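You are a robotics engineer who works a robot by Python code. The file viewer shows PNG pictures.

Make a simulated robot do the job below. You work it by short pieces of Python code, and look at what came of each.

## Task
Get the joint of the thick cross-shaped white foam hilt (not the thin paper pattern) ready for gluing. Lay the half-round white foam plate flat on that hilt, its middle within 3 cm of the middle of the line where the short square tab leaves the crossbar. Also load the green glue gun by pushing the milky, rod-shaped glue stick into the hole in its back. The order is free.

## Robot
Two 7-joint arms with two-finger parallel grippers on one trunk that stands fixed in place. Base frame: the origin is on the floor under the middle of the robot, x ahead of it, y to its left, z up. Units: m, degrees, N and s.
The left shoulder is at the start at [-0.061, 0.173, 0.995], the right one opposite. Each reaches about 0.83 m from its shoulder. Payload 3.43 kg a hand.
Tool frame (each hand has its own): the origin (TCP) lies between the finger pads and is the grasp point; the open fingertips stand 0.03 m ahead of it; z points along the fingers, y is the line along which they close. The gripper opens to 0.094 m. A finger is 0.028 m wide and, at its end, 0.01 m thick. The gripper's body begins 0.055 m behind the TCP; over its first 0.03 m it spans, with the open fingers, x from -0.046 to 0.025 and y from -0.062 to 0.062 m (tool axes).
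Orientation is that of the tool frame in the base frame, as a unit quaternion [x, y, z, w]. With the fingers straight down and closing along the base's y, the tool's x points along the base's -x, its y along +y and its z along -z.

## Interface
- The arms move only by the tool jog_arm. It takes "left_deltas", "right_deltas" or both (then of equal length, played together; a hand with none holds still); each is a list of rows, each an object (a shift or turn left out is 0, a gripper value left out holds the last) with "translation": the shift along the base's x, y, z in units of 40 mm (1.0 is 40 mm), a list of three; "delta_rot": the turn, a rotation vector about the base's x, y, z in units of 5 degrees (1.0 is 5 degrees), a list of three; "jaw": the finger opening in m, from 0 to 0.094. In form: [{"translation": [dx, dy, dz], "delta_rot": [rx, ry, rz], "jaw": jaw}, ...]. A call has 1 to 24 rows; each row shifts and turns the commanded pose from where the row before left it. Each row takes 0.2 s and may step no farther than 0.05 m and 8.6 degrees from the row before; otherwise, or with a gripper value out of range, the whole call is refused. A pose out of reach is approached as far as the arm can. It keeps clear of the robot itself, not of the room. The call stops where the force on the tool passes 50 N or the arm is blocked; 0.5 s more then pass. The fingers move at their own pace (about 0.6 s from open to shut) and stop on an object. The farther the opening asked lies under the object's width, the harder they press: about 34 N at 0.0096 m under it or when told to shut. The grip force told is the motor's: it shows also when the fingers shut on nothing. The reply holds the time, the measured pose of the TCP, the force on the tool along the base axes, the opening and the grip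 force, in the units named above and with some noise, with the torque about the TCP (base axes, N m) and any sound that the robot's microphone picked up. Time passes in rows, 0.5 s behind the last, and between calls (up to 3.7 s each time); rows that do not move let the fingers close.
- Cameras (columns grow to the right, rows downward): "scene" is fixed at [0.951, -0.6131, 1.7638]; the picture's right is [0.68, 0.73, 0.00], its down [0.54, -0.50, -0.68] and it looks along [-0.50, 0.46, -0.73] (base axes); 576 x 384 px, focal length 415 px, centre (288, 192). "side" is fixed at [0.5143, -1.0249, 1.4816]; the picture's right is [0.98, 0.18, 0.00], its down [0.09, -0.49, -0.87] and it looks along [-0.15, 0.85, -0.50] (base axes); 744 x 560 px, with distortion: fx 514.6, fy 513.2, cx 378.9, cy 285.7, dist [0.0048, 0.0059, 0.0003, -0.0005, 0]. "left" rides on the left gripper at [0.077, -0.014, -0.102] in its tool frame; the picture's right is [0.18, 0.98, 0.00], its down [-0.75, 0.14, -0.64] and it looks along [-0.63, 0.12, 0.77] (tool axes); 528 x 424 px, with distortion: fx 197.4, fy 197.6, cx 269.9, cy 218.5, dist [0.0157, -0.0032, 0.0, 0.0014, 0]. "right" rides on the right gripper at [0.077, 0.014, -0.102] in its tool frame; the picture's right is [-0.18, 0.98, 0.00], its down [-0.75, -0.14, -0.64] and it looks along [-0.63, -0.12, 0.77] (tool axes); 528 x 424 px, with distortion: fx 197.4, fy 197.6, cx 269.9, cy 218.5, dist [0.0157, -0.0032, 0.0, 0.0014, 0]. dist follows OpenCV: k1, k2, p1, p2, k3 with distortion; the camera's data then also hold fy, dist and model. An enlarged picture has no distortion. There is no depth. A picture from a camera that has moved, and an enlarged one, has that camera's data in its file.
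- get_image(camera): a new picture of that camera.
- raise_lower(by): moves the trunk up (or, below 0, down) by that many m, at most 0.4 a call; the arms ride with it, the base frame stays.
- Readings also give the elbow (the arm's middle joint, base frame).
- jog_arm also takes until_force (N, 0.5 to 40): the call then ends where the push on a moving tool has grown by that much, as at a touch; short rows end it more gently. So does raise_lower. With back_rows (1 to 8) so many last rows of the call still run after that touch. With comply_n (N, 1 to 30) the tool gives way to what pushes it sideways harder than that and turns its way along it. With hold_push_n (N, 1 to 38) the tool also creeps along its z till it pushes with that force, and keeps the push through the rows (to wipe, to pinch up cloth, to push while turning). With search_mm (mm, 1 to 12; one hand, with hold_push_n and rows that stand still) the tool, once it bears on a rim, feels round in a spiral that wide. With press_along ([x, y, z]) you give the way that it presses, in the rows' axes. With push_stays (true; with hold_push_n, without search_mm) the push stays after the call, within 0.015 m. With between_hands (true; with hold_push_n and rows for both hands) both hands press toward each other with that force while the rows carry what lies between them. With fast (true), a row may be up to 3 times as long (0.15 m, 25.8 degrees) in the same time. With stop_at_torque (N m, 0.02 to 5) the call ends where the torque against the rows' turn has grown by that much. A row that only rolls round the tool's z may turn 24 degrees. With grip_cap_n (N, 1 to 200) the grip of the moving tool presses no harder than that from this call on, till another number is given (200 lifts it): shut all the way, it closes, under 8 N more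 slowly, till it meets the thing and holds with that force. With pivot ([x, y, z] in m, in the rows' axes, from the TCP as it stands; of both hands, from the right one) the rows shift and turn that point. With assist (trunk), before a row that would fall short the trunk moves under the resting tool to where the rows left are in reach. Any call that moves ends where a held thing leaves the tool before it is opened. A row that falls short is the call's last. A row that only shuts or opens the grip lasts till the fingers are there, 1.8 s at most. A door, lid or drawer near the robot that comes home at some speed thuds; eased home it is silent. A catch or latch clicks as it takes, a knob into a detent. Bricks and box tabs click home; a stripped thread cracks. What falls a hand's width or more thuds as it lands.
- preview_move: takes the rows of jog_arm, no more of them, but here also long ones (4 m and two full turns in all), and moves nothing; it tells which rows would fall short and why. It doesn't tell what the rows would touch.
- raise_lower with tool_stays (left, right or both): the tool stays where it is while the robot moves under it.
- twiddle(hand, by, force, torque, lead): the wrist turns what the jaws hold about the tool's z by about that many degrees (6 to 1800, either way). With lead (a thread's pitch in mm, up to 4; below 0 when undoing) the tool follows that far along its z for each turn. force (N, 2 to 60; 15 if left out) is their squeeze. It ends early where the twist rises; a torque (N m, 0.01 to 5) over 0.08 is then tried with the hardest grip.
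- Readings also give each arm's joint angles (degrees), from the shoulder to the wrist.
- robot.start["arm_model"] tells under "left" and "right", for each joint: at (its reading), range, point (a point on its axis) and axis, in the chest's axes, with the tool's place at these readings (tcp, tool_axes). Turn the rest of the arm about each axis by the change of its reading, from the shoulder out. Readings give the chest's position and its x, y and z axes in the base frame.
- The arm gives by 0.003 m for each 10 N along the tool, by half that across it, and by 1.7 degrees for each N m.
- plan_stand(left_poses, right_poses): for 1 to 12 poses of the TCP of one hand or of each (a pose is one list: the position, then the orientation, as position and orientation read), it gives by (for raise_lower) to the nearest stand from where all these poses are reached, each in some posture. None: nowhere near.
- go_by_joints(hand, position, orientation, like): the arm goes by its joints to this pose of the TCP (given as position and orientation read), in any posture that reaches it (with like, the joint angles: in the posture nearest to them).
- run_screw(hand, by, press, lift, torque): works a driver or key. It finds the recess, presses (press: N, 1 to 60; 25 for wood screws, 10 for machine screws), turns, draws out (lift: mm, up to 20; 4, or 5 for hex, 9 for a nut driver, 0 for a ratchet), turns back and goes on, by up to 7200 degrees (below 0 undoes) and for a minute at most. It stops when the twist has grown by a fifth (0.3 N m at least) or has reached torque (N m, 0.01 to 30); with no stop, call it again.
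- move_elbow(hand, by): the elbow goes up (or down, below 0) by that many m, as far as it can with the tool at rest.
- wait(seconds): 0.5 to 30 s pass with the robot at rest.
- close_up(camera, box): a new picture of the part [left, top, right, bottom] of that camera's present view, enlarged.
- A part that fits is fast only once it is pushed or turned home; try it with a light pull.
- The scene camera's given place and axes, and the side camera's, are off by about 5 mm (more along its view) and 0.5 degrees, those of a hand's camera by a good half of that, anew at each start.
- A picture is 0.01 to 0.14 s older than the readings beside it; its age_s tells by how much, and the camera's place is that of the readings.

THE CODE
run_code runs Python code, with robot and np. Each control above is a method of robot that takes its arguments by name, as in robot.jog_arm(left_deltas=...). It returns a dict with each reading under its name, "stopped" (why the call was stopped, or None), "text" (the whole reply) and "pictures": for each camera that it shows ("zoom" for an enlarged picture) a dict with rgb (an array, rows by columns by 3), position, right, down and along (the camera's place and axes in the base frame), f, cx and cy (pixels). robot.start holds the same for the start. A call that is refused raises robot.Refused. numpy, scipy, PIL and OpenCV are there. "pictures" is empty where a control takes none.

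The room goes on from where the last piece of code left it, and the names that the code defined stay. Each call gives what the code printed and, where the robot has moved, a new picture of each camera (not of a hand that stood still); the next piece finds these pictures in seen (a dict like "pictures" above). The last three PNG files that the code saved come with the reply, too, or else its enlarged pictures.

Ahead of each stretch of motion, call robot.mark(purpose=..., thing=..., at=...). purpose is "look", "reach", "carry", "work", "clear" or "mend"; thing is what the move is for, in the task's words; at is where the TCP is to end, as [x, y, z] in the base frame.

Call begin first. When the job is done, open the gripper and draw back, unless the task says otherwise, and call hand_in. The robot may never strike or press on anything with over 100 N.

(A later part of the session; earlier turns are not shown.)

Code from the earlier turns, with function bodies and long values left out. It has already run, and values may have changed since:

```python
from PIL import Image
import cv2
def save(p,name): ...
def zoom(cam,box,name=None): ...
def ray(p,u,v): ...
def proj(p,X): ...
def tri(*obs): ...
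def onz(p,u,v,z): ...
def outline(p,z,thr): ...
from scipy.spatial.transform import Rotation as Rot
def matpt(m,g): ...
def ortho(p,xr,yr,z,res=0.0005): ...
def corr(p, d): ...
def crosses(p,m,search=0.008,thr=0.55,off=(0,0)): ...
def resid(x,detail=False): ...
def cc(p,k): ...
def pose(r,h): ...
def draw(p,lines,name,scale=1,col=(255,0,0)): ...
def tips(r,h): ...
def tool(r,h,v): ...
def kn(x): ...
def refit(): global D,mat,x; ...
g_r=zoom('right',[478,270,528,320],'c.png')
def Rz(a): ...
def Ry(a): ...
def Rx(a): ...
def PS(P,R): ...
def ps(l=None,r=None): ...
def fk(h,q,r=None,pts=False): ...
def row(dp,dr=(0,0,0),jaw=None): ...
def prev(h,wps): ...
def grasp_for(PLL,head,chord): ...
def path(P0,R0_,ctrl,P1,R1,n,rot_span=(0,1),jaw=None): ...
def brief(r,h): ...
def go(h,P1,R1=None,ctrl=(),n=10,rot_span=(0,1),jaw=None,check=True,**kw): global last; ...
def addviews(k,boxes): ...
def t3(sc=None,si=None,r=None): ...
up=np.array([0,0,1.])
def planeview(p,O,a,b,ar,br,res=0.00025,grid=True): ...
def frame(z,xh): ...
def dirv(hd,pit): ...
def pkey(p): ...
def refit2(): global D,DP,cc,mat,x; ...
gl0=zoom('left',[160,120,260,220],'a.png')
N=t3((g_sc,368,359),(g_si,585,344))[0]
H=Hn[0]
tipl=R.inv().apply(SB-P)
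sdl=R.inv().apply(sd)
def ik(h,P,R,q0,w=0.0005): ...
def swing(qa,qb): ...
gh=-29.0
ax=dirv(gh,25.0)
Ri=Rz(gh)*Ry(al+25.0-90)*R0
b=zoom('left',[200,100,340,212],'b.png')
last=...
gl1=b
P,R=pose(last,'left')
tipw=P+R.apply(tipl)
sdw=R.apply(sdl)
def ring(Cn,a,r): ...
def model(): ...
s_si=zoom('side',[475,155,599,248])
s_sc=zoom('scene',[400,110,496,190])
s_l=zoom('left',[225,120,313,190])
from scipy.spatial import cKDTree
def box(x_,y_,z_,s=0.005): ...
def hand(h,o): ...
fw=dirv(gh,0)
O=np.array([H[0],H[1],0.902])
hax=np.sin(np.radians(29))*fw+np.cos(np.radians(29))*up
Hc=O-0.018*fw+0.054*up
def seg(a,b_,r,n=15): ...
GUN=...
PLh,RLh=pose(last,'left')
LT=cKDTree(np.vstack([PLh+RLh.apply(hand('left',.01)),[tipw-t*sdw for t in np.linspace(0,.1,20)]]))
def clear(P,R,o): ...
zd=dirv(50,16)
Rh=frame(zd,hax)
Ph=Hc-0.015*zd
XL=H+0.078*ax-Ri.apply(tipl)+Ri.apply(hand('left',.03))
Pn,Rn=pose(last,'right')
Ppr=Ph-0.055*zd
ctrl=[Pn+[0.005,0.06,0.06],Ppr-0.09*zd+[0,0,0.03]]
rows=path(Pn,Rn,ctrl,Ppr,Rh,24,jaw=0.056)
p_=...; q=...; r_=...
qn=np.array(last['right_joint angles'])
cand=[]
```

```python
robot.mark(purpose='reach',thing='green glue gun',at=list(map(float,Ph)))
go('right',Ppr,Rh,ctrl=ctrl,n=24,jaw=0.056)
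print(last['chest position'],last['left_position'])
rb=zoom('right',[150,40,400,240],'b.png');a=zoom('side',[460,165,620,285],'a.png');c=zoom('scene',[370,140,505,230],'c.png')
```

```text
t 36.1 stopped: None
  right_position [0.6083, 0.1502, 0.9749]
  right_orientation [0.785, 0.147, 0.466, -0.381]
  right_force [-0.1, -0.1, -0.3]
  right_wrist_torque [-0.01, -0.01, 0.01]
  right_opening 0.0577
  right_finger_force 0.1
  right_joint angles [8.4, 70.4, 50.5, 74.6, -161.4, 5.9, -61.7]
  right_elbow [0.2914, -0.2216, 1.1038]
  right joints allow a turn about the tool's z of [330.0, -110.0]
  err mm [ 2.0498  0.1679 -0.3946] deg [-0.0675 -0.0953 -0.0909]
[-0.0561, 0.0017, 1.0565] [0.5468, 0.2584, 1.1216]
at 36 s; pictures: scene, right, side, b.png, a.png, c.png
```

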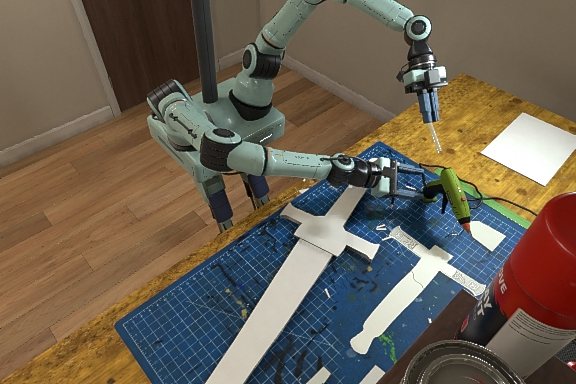

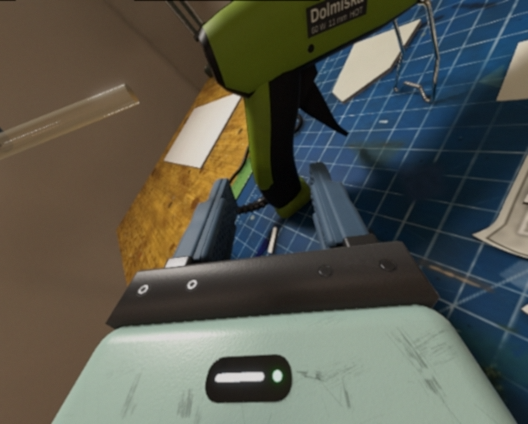

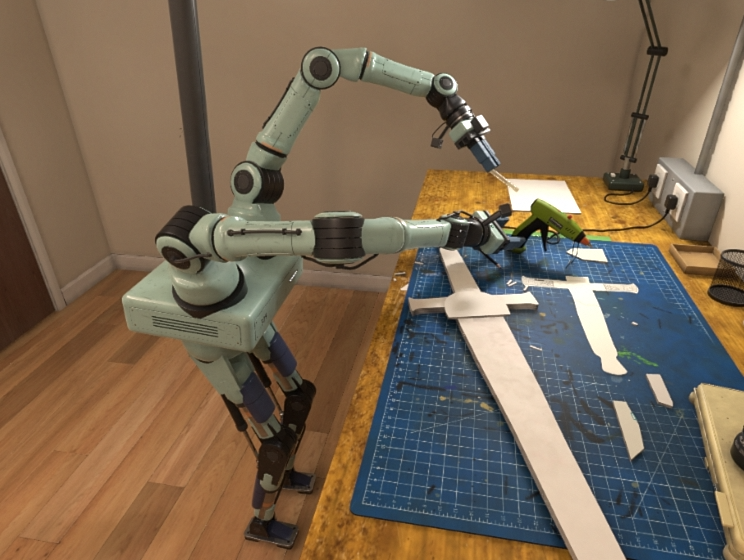

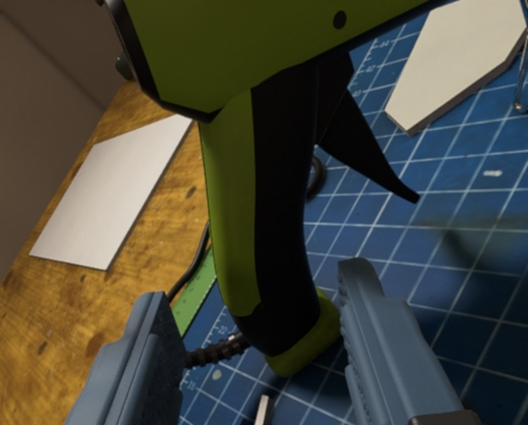

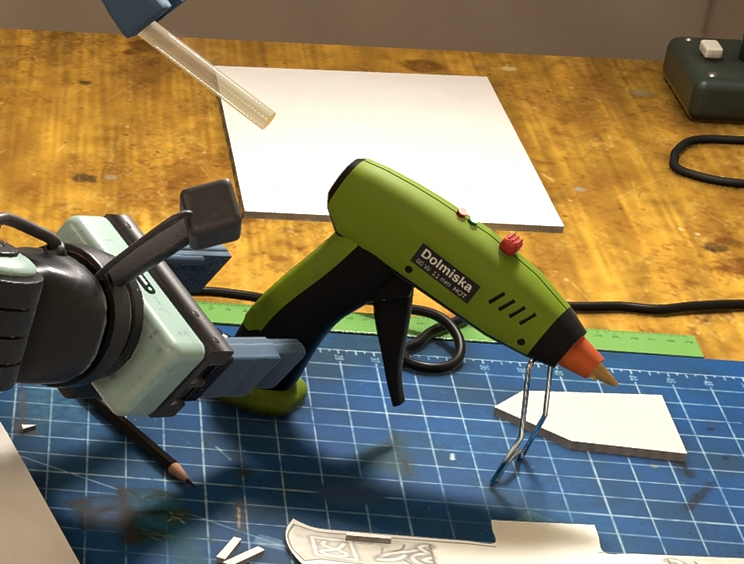

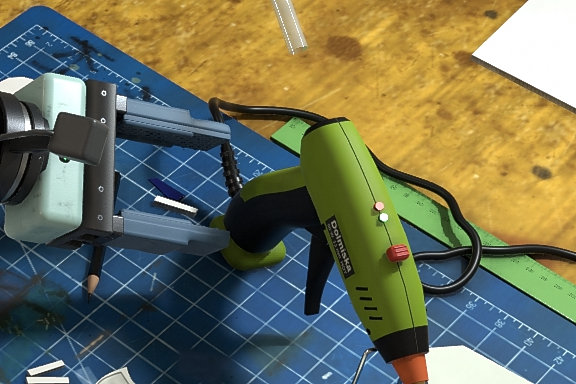

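```python
xh,yh,zh=Rh.as_matrix().T
im=planeview(cc(rb,'right'),Hc,yh,xh,(-.06,.08),(-.06,.06),res=0.00015);Image.fromarray(im).save('a.png')
im=planeview(cc(s_si,'side'),Hc,yh,xh,(-.06,.08),(-.06,.06),res=0.00015);Image.fromarray(im).save('b.png')
Pn,Rn=pose(last,'right')
for hd in(50,55,58):
    R2=frame(dirv(hd,16),hax);P2=Hc-0.015*dirv(hd,16);q=np.array(last['right_joint angles'])
    for t in np.linspace(0,1,13)[1:]:
        q,e_=ik('right',Pn+(P2-Pn)*t,Rot.from_rotvec((R2*Rn.inv()).as_rotvec()*t)*Rn,q)
    print(hd,q.round(0),e_,fk('right',q,pts=True)[0][3])
```

```text
50 [  -2.   77.   44.   56. -159.   -2.  -60.] 2.75256587989543e-08 [ 0.2962 -0.1548  1.0857]
55 [  -3.   78.   42.   51. -160.  -11.  -59.] 4.212525863290878e-08 [ 0.2962 -0.1498  1.0819]
58 [  -3.   79.   41.   47. -161.  -16.  -58.] 5.706848982860353e-08 [ 0.2962 -0.1445  1.078 ]
at 36 s; pictures: a.png, b.png
```

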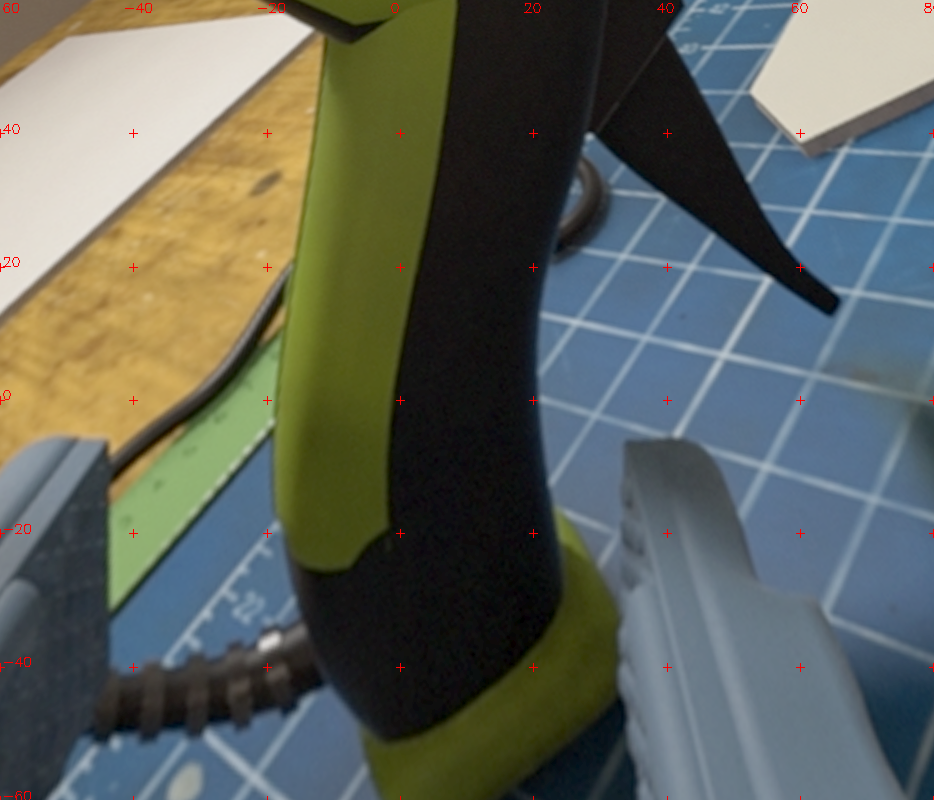

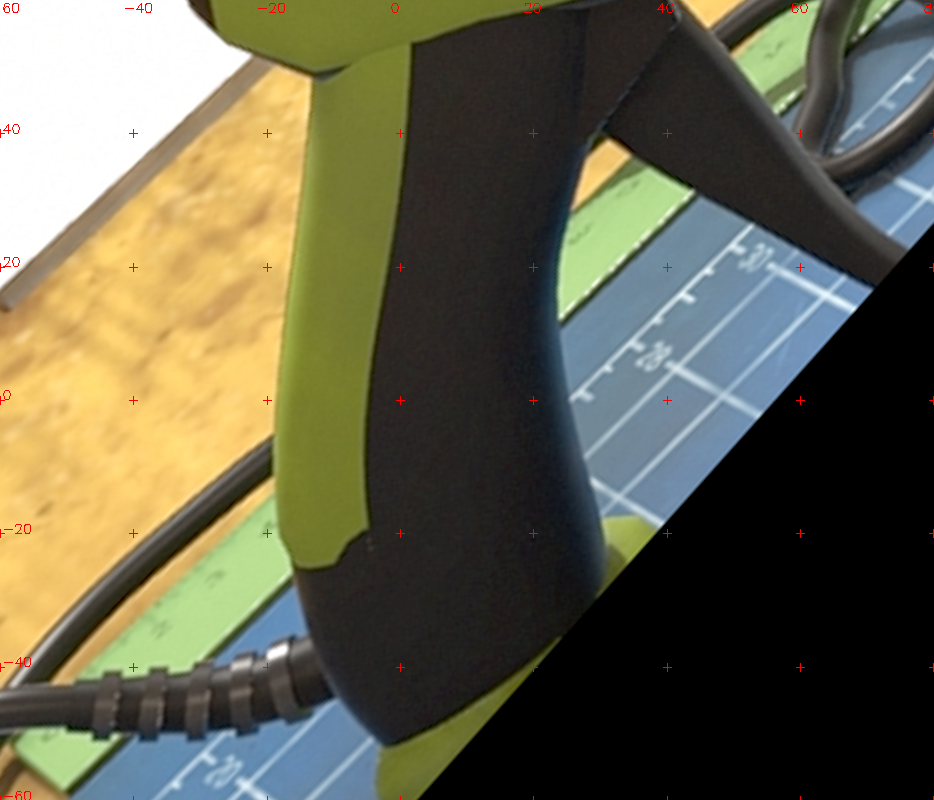

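```python
Ph=Hc-0.015*zh+0.002*yh+0.003*xh
go('right',Ph,Rh,n=8,until_force=4)
print(last['chest position'],last['left_position'])
rb=zoom('right',[150,60,400,260],'b.png');a=zoom('side',[460,165,620,285],'a.png');c=zoom('scene',[385,150,490,220],'c.png')
```

```text
t 38.8 stopped: None
  right_position [0.6421, 0.1892, 0.962]
  right_orientation [0.785, 0.146, 0.465, -0.381]
  right_force [1.2, 0.6, 0.1]
  right_wrist_torque [0.0, 0.01, -0.05]
  right_opening 0.0577
  right_finger_force 0.1
  right_joint angles [-2.6, 76.6, 43.1, 55.2, -158.3, -2.1, -60.5]
  right_elbow [0.2943, -0.1525, 1.0877]
  right joints allow a turn about the tool's z of [280.0, -110.0]
  err mm [-0.8786  0.371   0.2637] deg [-0.0311  0.0384 -0.1371]
[-0.0562, 0.0018, 1.0565] [0.5467, 0.2584, 1.1216]
at 39 s; pictures: scene, right, side, b.png, a.png, c.png
```

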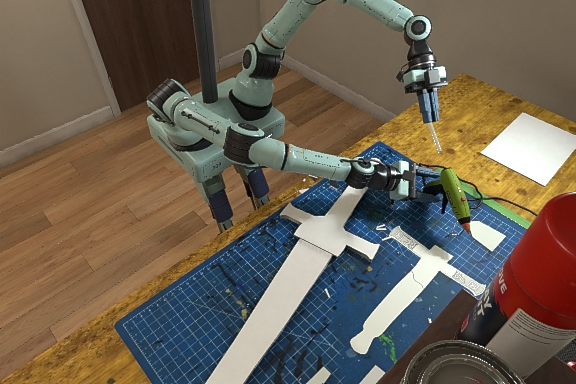

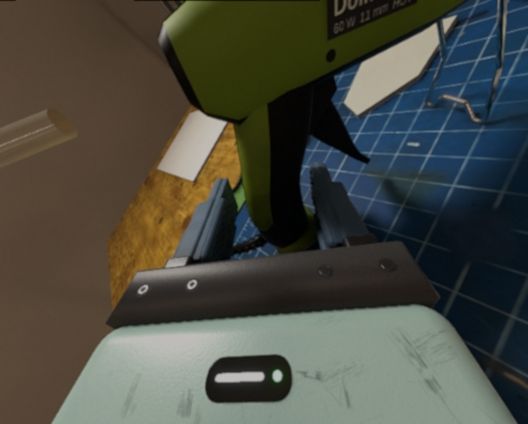

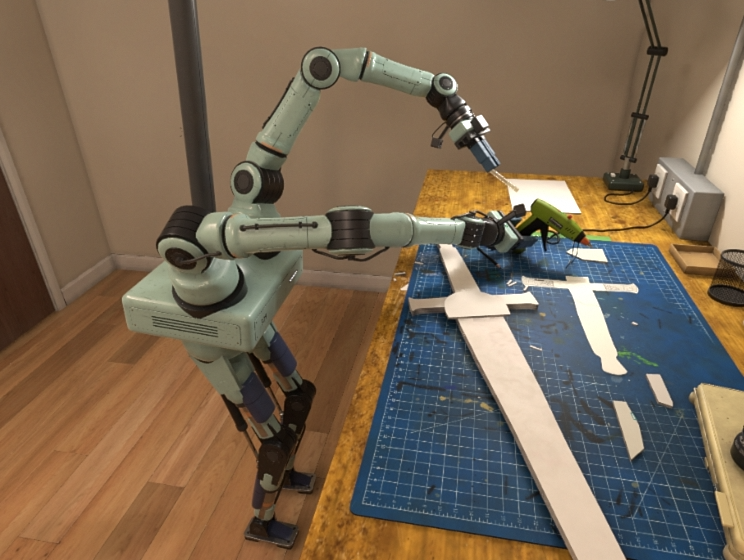

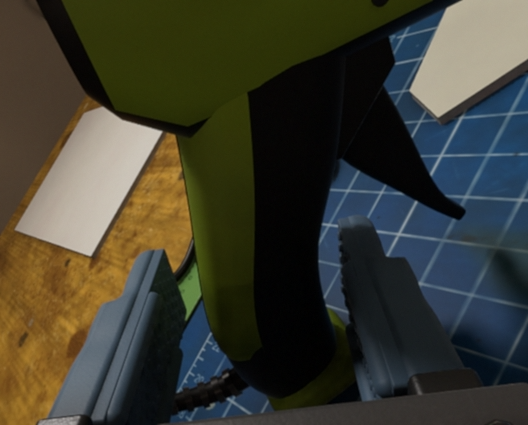

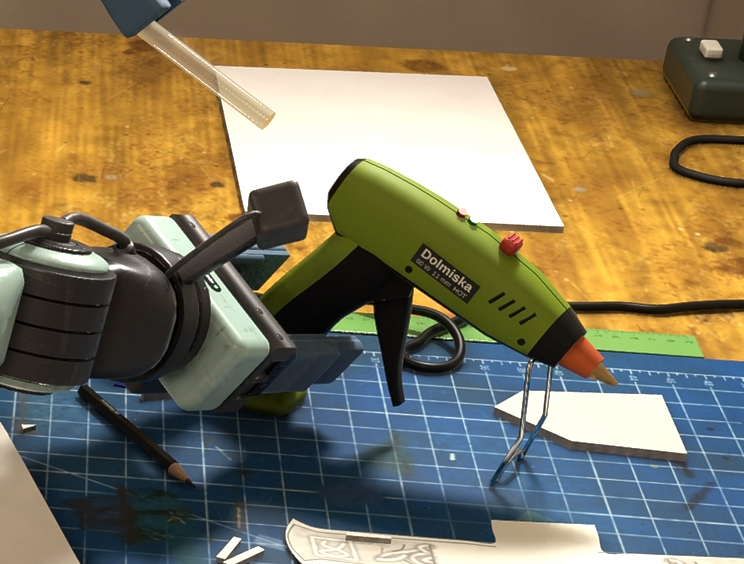

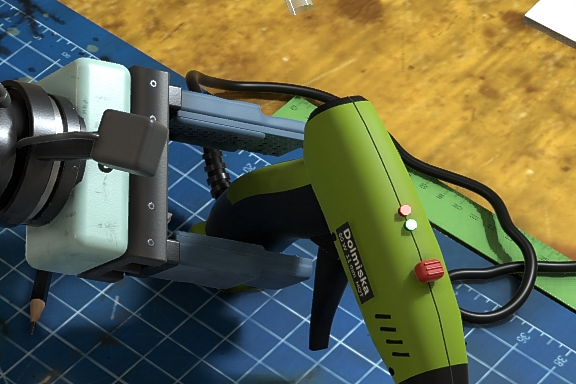

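```python
last=robot.jog_arm(right_deltas=[row([0,0,0],jaw=j) for j in(0.050,0.044,0.038,0.030,0.030,0.030)],grip_cap_n=30);brief(last,'right')
s_si=zoom('side',[475,155,599,248]);draw(cc(s_si,'side'),model(),'a.png',1.5)
s_sc=zoom('scene',[385,140,529,245]);draw(cc(s_sc,'scene'),model(),'c.png',2)
s_l=zoom('left',[225,120,313,190]);Image.fromarray(cv2.resize((255*(s_l['rgb']/255.)**0.55).astype(np.uint8),None,fx=2,fy=2,interpolation=cv2.INTER_CUBIC)).save('b.png')
```

```text
t 40.4 stopped: None
  left_mean force [-0.12, 0.08, -0.03]
  right_position [0.6419, 0.1896, 0.9618]
  right_orientation [0.786, 0.144, 0.463, -0.384]
  right_force [-0.7, 0.7, -0.6]
  right_mean force [-0.21, 0.07, 0.08]
  right_wrist_torque [0.22, 0.19, 0.01]
  right_opening 0.0403
  right_finger_force 27.5
  right_joint angles [-2.6, 76.7, 43.1, 55.1, -158.0, -2.4, -60.2]
  right_elbow [0.294, -0.1562, 1.0886]
  right joints allow a turn about the tool's z of [280.0, -110.0]
at 40 s; pictures: scene, right, side, a.png, c.png, b.png
```

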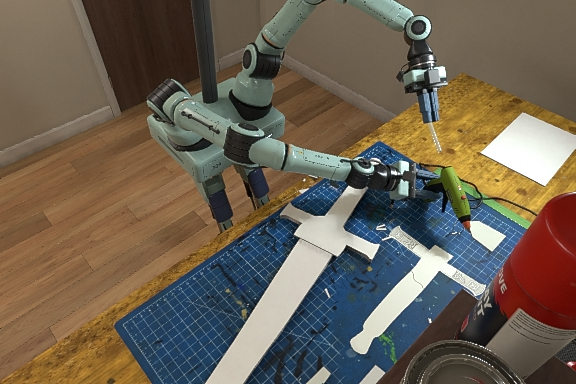

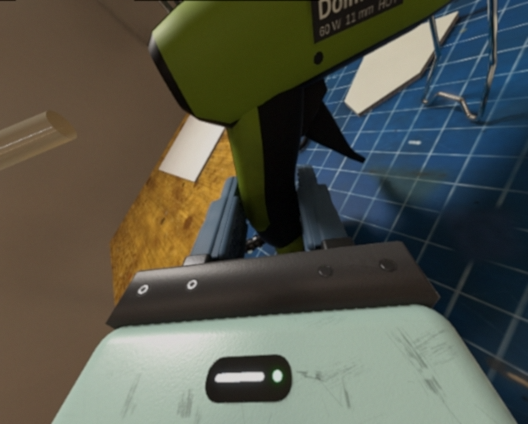

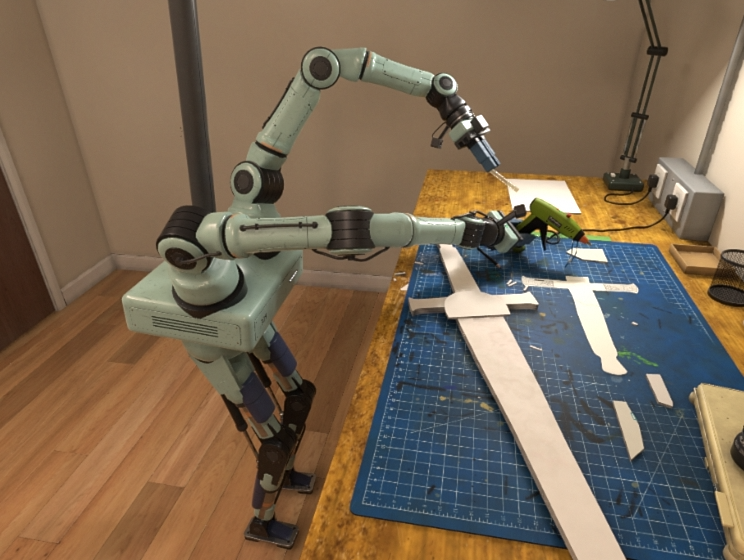

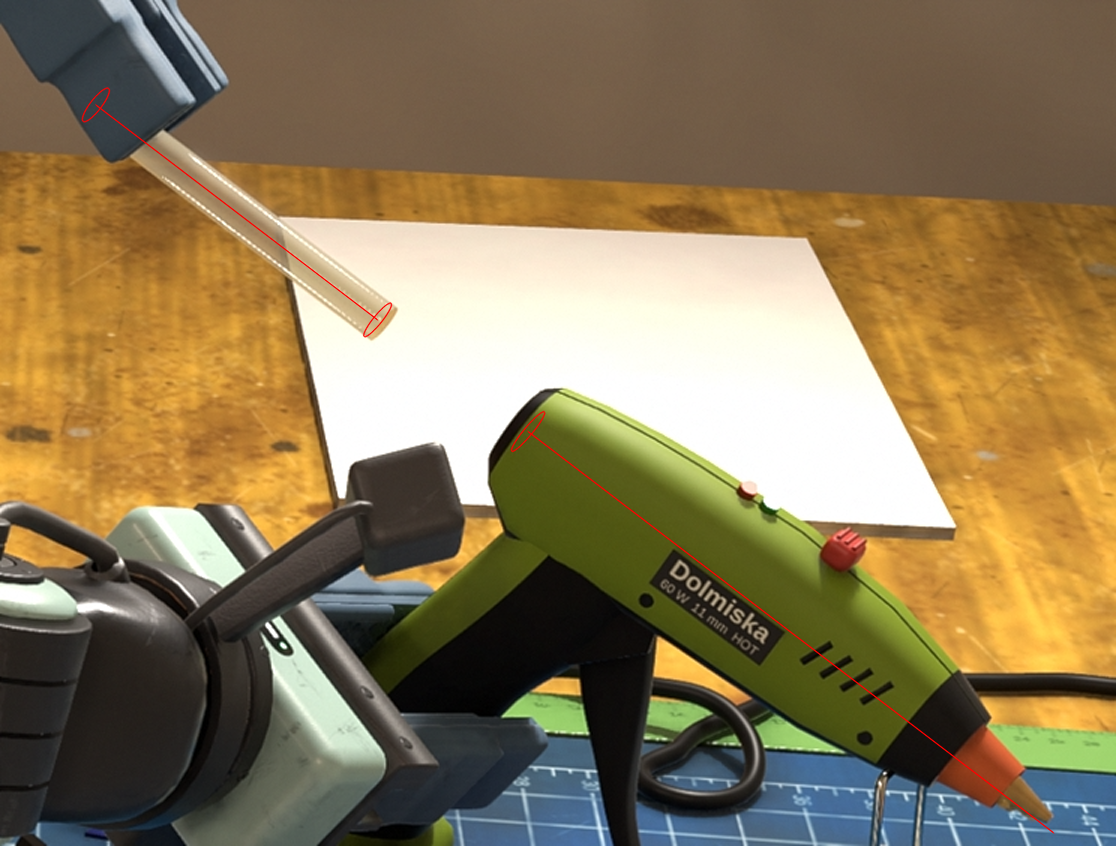

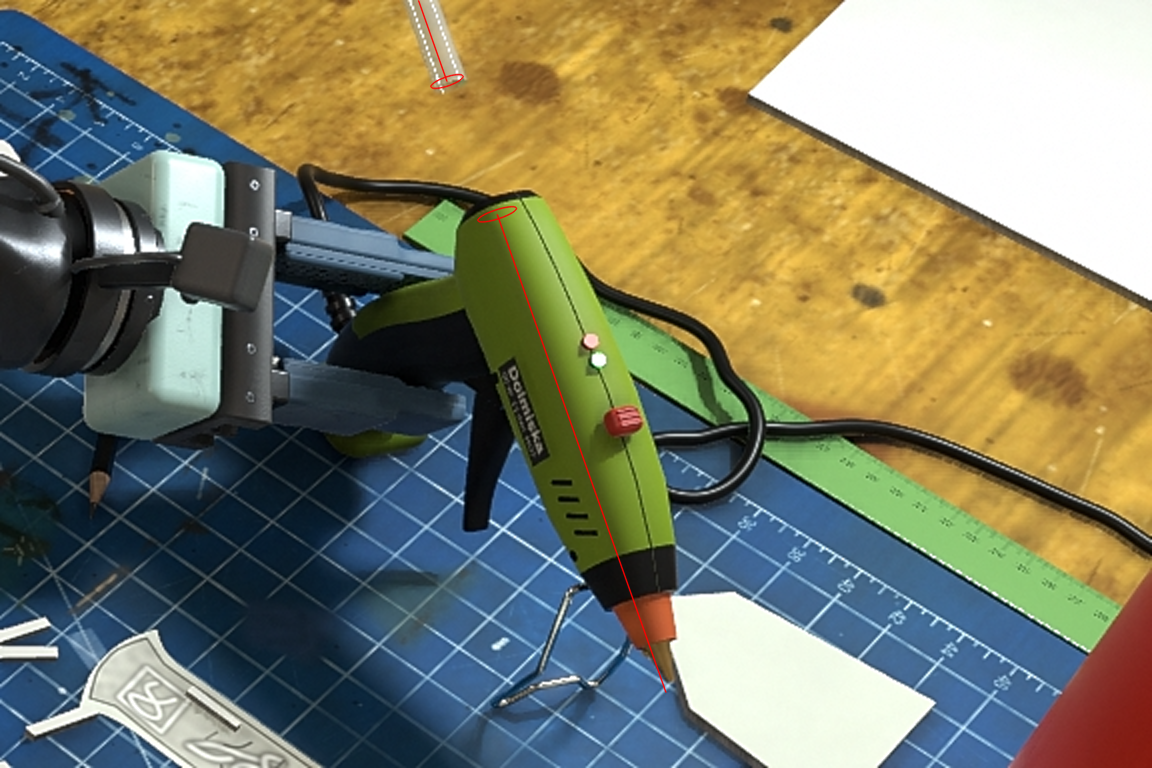

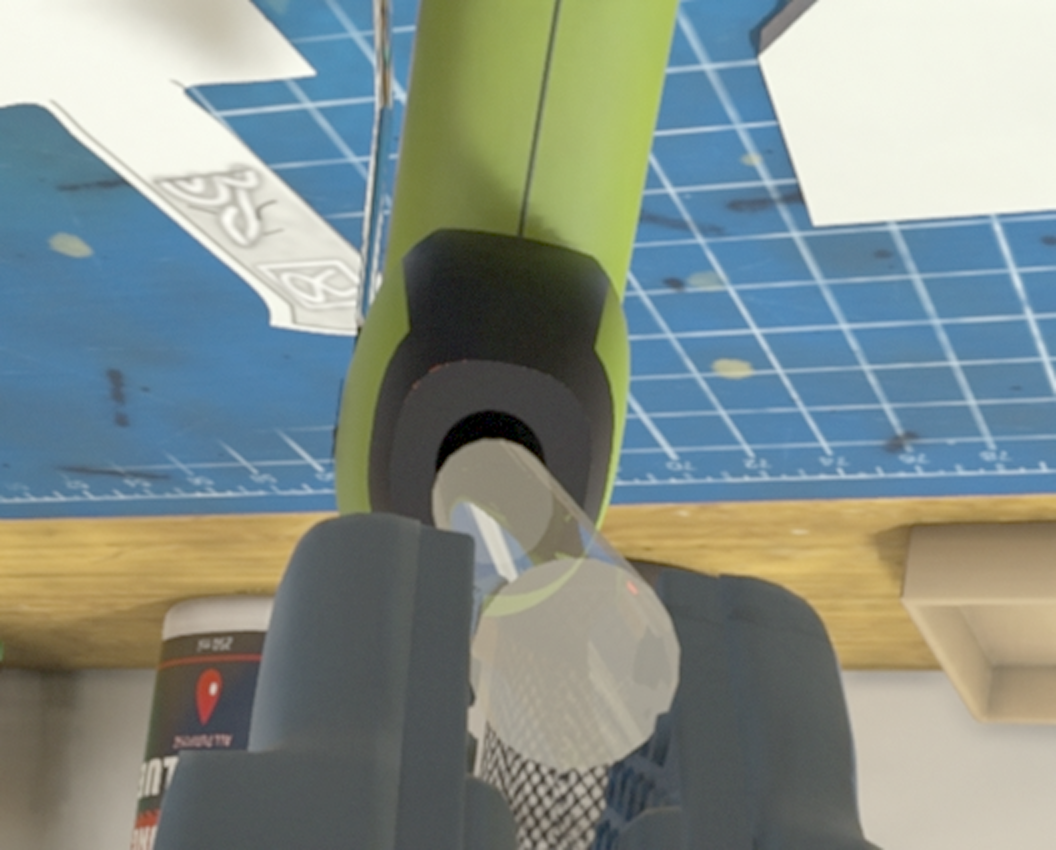

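```python
L_=cc(s_l,'left');Si=cc(s_si,'side');Sc=cc(s_sc,'scene')
def onray(p,u,v,X):
    o,d=ray(p,u,v);return o+d*((X-o)@d)
h2=lambda u:(u+0.5)/2-0.5
Ht=tri((L_,h2(492),h2(466)),(Si,518/1.5,425/1.5));print('hole',Ht,H)
Tt=tri((L_,h2(493),h2(498)),(Si,383/1.5,323/1.5),(Sc,h2(449),h2(85)));print('tip',Tt)
N2=tri((Si,1050/1.5,821/1.5),(Sc,h2(671),h2(682)));print('nozzle',N2,N)
seamR=tri((Si,560/1.5,390/1.5),(Sc,h2(521),h2(197)));seamF=tri((Si,960/1.5,674/1.5),(Sc,h2(653),h2(548)));print(seamR,seamF)
def hp(a):return np.degrees(np.arctan2(a[1],a[0])).round(2),np.degrees(np.arcsin(-a[2]/np.linalg.norm(a))).round(2)
print('axis',hp(N2[0]-Ht[0]),'seam',hp(seamF[0]-seamR[0]),hp(N2[0]-seamR[0]))
H=onray(L_,h2(492),h2(466),Ht[0]);tipw=onray(L_,h2(493),h2(498),Tt[0]);rearw=onray(L_,h2(575),h2(663.5),tipw-0.1*ax)
print('stick',hp(tipw-rearw),tipw)
P,R=pose(last,'left');tipl=R.inv().apply(tipw-P);sdl=R.inv().apply(tipw-rearw);sdl/=np.linalg.norm(sdl);print(tipl,sdl)
ax=dirv(-28.9,24.6)
s_r=zoom('right',[0,0,250,200]);s_r['rgb']=(255*(s_r['rgb']/255.)**0.6).astype(np.uint8);draw(cc(s_r,'right'),model()[:-1],'a.png',2)
sl2=dict(L_);sl2['rgb']=(255*(s_l['rgb']/255.)**0.55).astype(np.uint8)
def model():
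    P,R=pose(last,'left');t=P+R.apply(tipl);d=R.apply(sdl)
    return [[t-0.1*d,t],ring(t,d,.0055),ring(t-0.1*d,d,.0055),ring(H,ax,.006),[H,H+0.171*ax]]
draw(sl2,model(),'b.png',2)
```

```text
hole (array([0.6631, 0.1974, 1.0375]), [0.2, 0.2]) [0.6652 0.1929 1.0379]
tip (array([0.6256, 0.2156, 1.0572]), [0.5, 0.8, 0.4])
nozzle (array([0.8002, 0.1211, 0.9672]), [0.1, 0.1]) [0.8019 0.1181 0.9654]
(array([0.6715, 0.1917, 1.0505]), [0.4, 0.4]) (array([0.7737, 0.1345, 1.0008]), [0.5, 0.5])
axis (np.float64(-29.09), np.float64(24.12)) seam (np.float64(-29.22), np.float64(23.0)) (np.float64(-28.72), np.float64(29.57))
stick (np.float64(-28.64), np.float64(25.23)) [0.6255 0.2157 1.0568]
[-0.0172  0.0006  0.1094] [-0.3357  0.0037  0.942 ]
at 40 s; pictures: a.png, b.png
```

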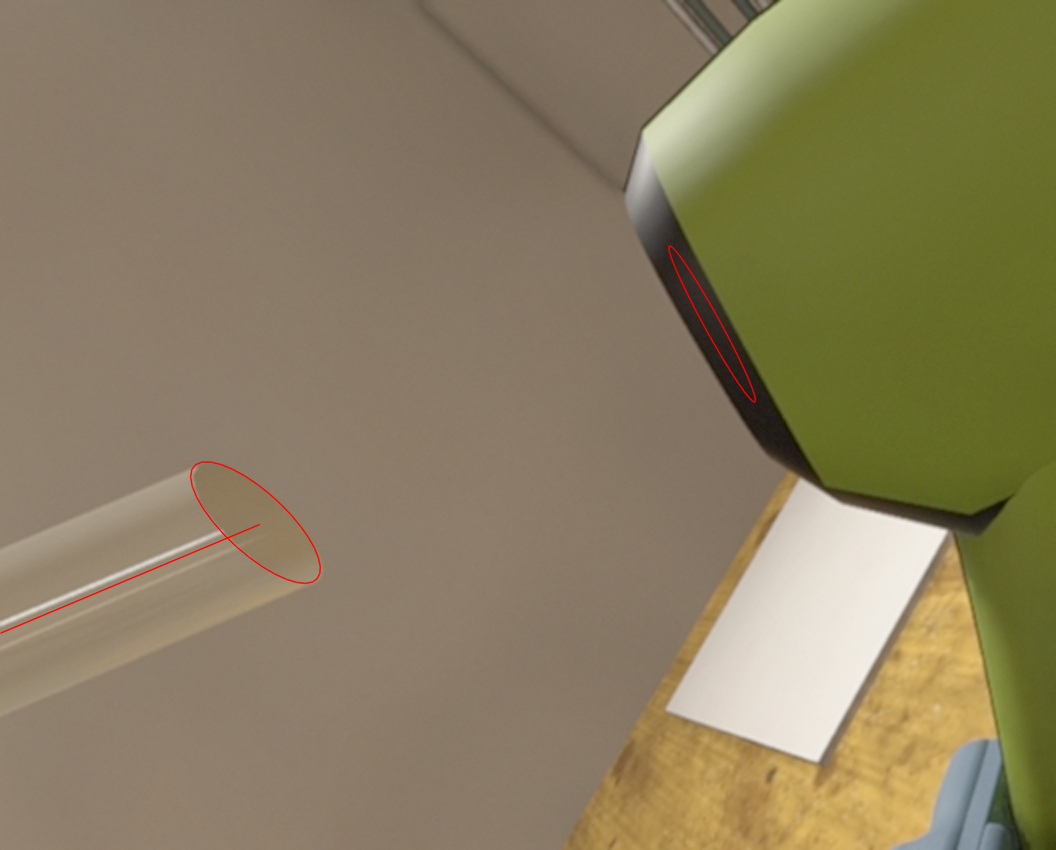

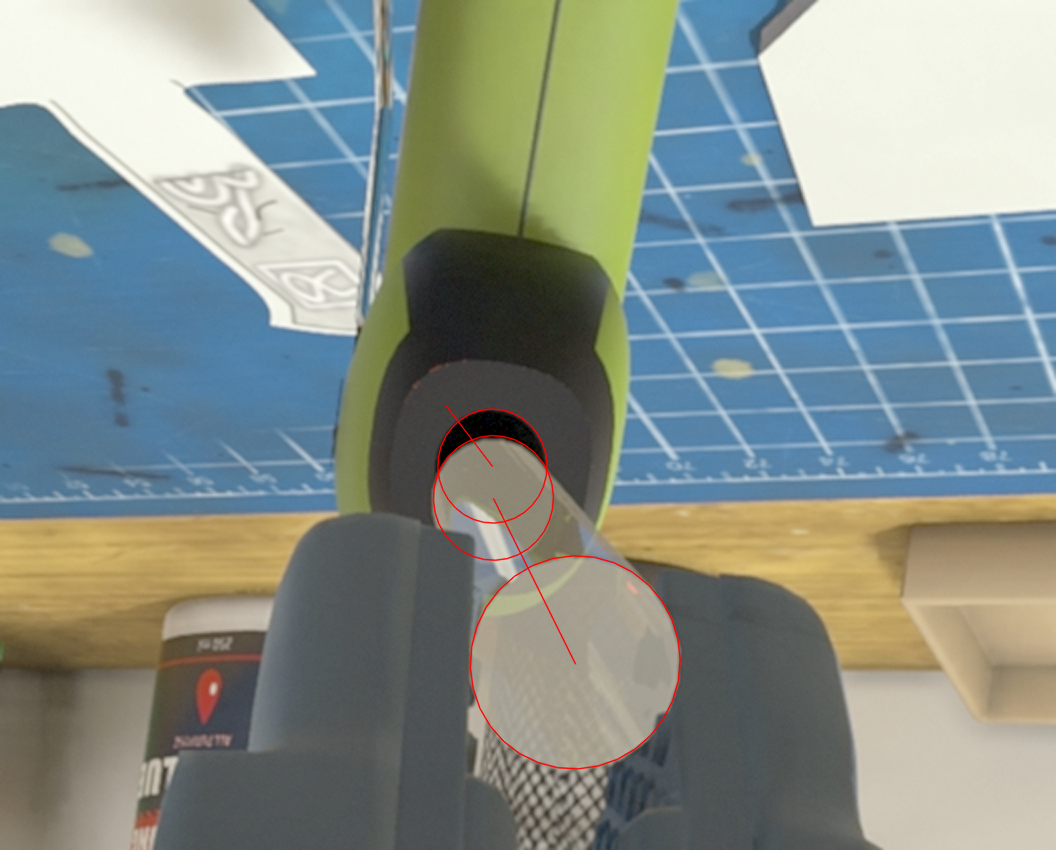

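```python
ax=dirv(-29.1,24.2)
def aligned(depth):
    P,R=pose(last,'left');d=R.apply(sdl);R2=Rot.from_rotvec(np.cross(d,ax))*R
    return H+depth*ax-R2.apply(tipl),R2
P1,R1=aligned(-0.007)
robot.mark(purpose='work',thing='glue stick',at=list(map(float,aligned(0.06)[0])))
print(prev('left',[aligned(d) for d in(-.007,.02,.05,.078)])['text'])
go('left',P1,R1,n=7)
def looks():
    global s_l,s_r,s_si
    s_l=zoom('left',[235,130,301,183]);Image.fromarray(cv2.resize((255*(s_l['rgb']/255.)**0.55).astype(np.uint8),None,fx=2,fy=2,interpolation=cv2.INTER_CUBIC)).save('b.png')
    s_r=zoom('right',[40,0,240,160]);s_r['rgb']=(255*(s_r['rgb']/255.)**0.6).astype(np.uint8);draw(cc(s_r,'right'),model()[:-1],'a.png',2)
    s_si=zoom('side',[475,155,599,248]);draw(cc(s_si,'side'),model(),'c.png',1.5)
    P,R=pose(last,'left');t=P+R.apply(tipl);u=np.cross(up,ax);u/=np.linalg.norm(u);w=np.cross(ax,u)
    print('tip rel. hole (along,left,up) mm',np.array([(t-H)@ax,(t-H)@u,(t-H)@w])*1000,hp(R.apply(sdl)))
    print('px hole,tip',(proj(cc(s_l,'left'),np.array([H,t]))+.5)*2-.5)
    for h in('left','right'):
        F=np.array(last.get(h+'_mean force',last[h+'_force']));print(h,'F',np.array([F@ax,F@u,F@w]).round(1),last[h+'_position'],last[h+'_wrist_torque'],last[h+'_opening'])
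looks()
```

```text
every row is in reach
t 42.2 stopped: None
  left_position [0.5794, 0.2464, 1.1043]
  left_orientation [0.233, 0.891, -0.099, 0.376]
  left_force [-0.7, -0.9, -0.3]
  left_wrist_torque [0.0, 0.03, -0.01]
  left_opening 0.0094
  left_finger_force 34.1
  left_joint angles [-14.1, 27.1, -32.3, 74.8, 40.2, 44.8, -68.1]
  left_elbow [0.1674, 0.2432, 1.3037]
  left joints allow a turn about the tool's z of [160.0, -250.0]
  err mm [1.5056 1.94   0.8275] deg [ 0.1875  0.3599 -0.031 ]
tip rel. hole (along,left,up) mm [-7.1477  2.3658  0.1374] (np.float64(-29.14), np.float64(24.61))
px hole,tip [[488.0128 499.2395]
 [525.486  515.6199]]
left F [-0.  -1.1 -0.3] [0.5794, 0.2464, 1.1043] [0.0, 0.03, -0.01] 0.0094
right F [-1.6  0.2 -0.6] [0.642, 0.1895, 0.9618] [0.21, 0.19, 0.03] 0.0403
at 42 s; pictures: scene, left, side, b.png, a.png, c.png
```

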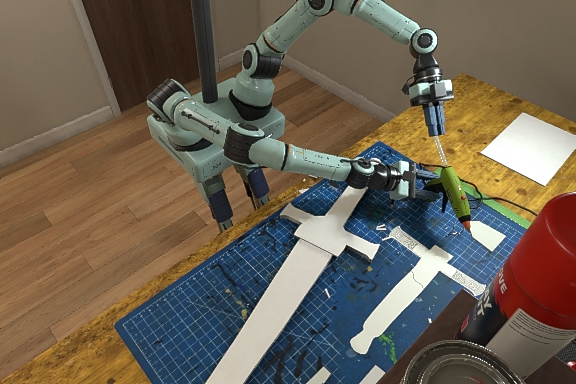

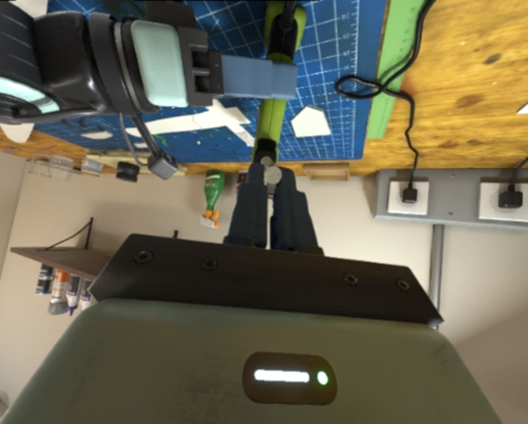

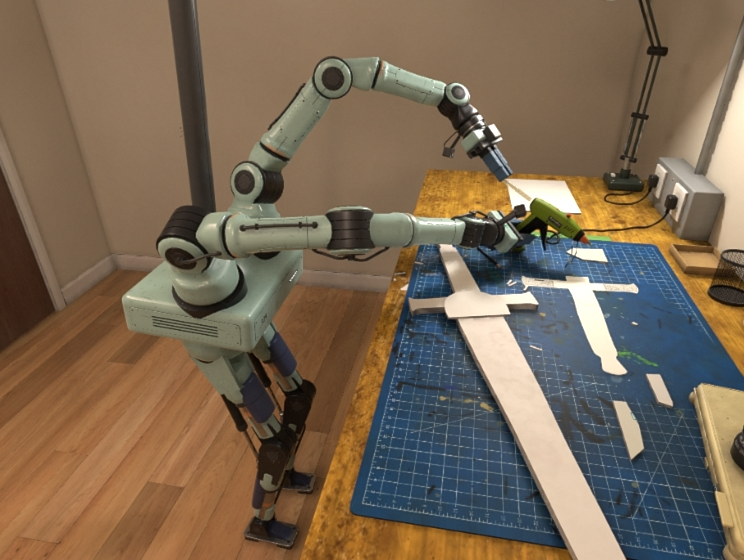

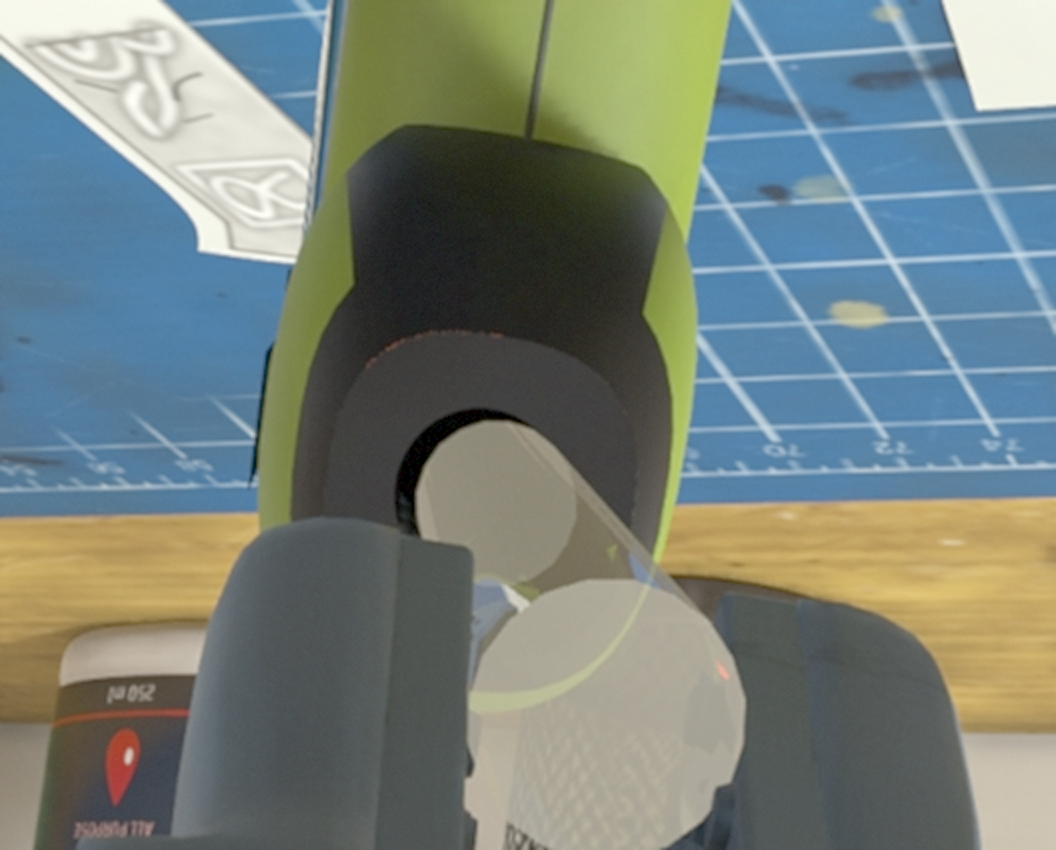

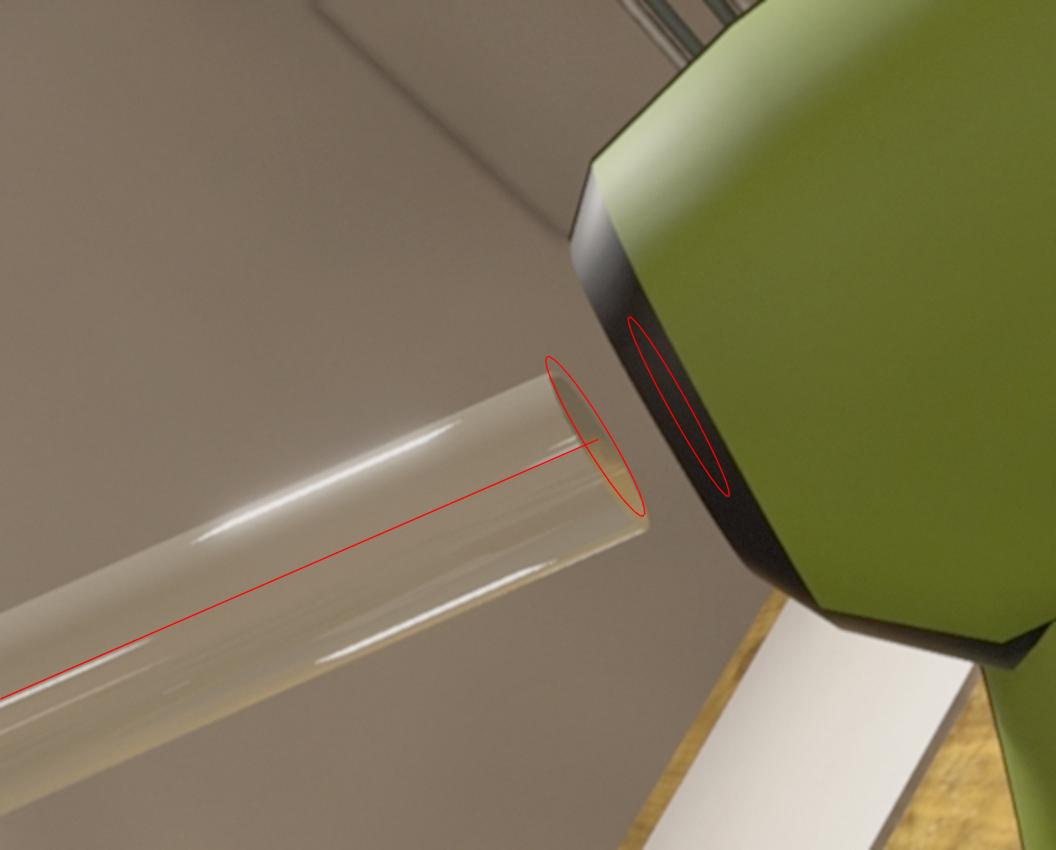

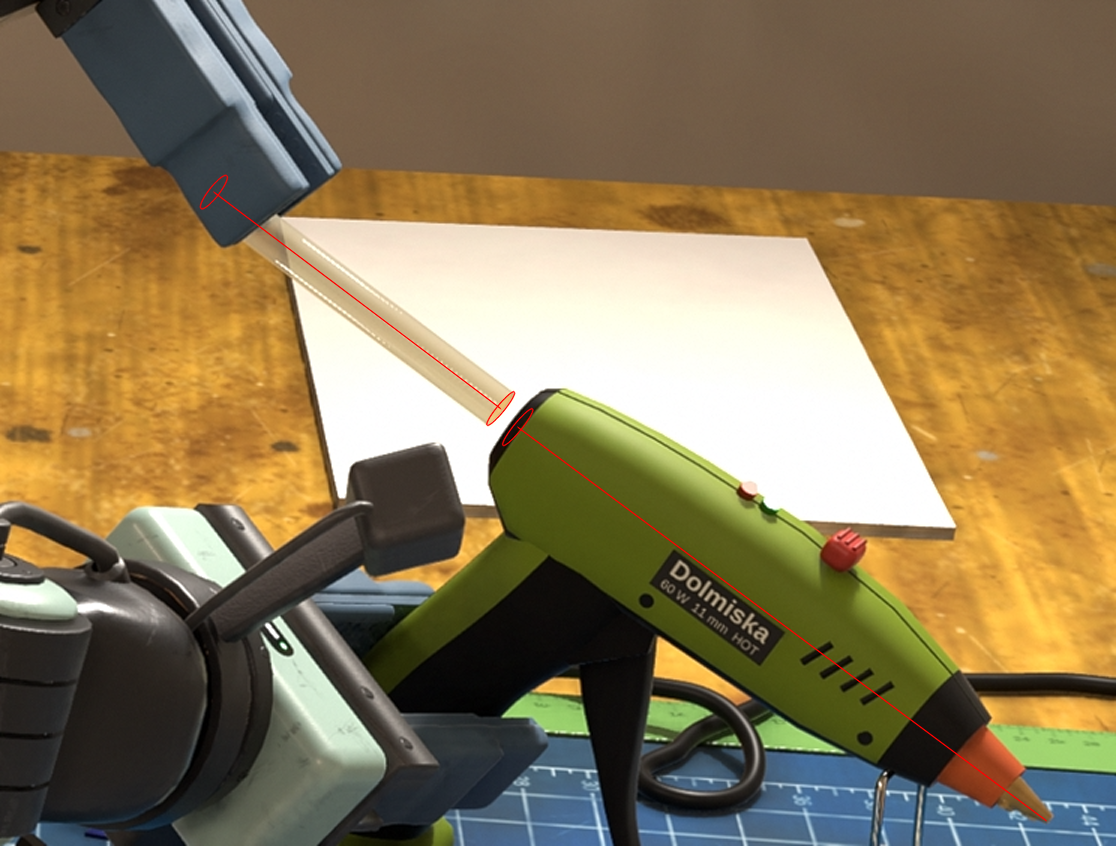

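```python
u=np.cross(up,ax);u/=np.linalg.norm(u);w=np.cross(ax,u)
rows=[row(0.002*ax-0.0007*u+0.0002*w)]+[row(0.002*ax)]*4+[row(0.003*ax)]*3
last=robot.jog_arm(left_deltas=rows,until_force=3.5);brief(last,'left');looks()
```

```text
t 44.3 stopped: None
  left_position [0.5954, 0.2366, 1.0968]
  left_orientation [0.233, 0.891, -0.099, 0.376]
  left_force [0.3, -0.2, 0.9]
  left_wrist_torque [0.02, 0.01, 0.02]
  left_opening 0.0094
  left_finger_force 34.4
  left_joint angles [-13.6, 30.1, -31.6, 71.8, 40.8, 44.7, -67.2]
  left_elbow [0.1831, 0.239, 1.2936]
  left joints allow a turn about the tool's z of [160.0, -250.0]
tip rel. hole (along,left,up) mm [13.0257  1.5842  0.9811] (np.float64(-29.14), np.float64(24.61))
px hole,tip [[486.9543 505.7495]
 [500.322  508.7992]]
left F [-0. -0.  1.] [0.5954, 0.2366, 1.0968] [0.02, 0.01, 0.02] 0.0094
right F [-1.4  0.3 -0.2] [0.642, 0.1895, 0.9618] [0.16, 0.24, 0.0] 0.0403
at 44 s; pictures: scene, left, side, b.png, a.png, c.png
```

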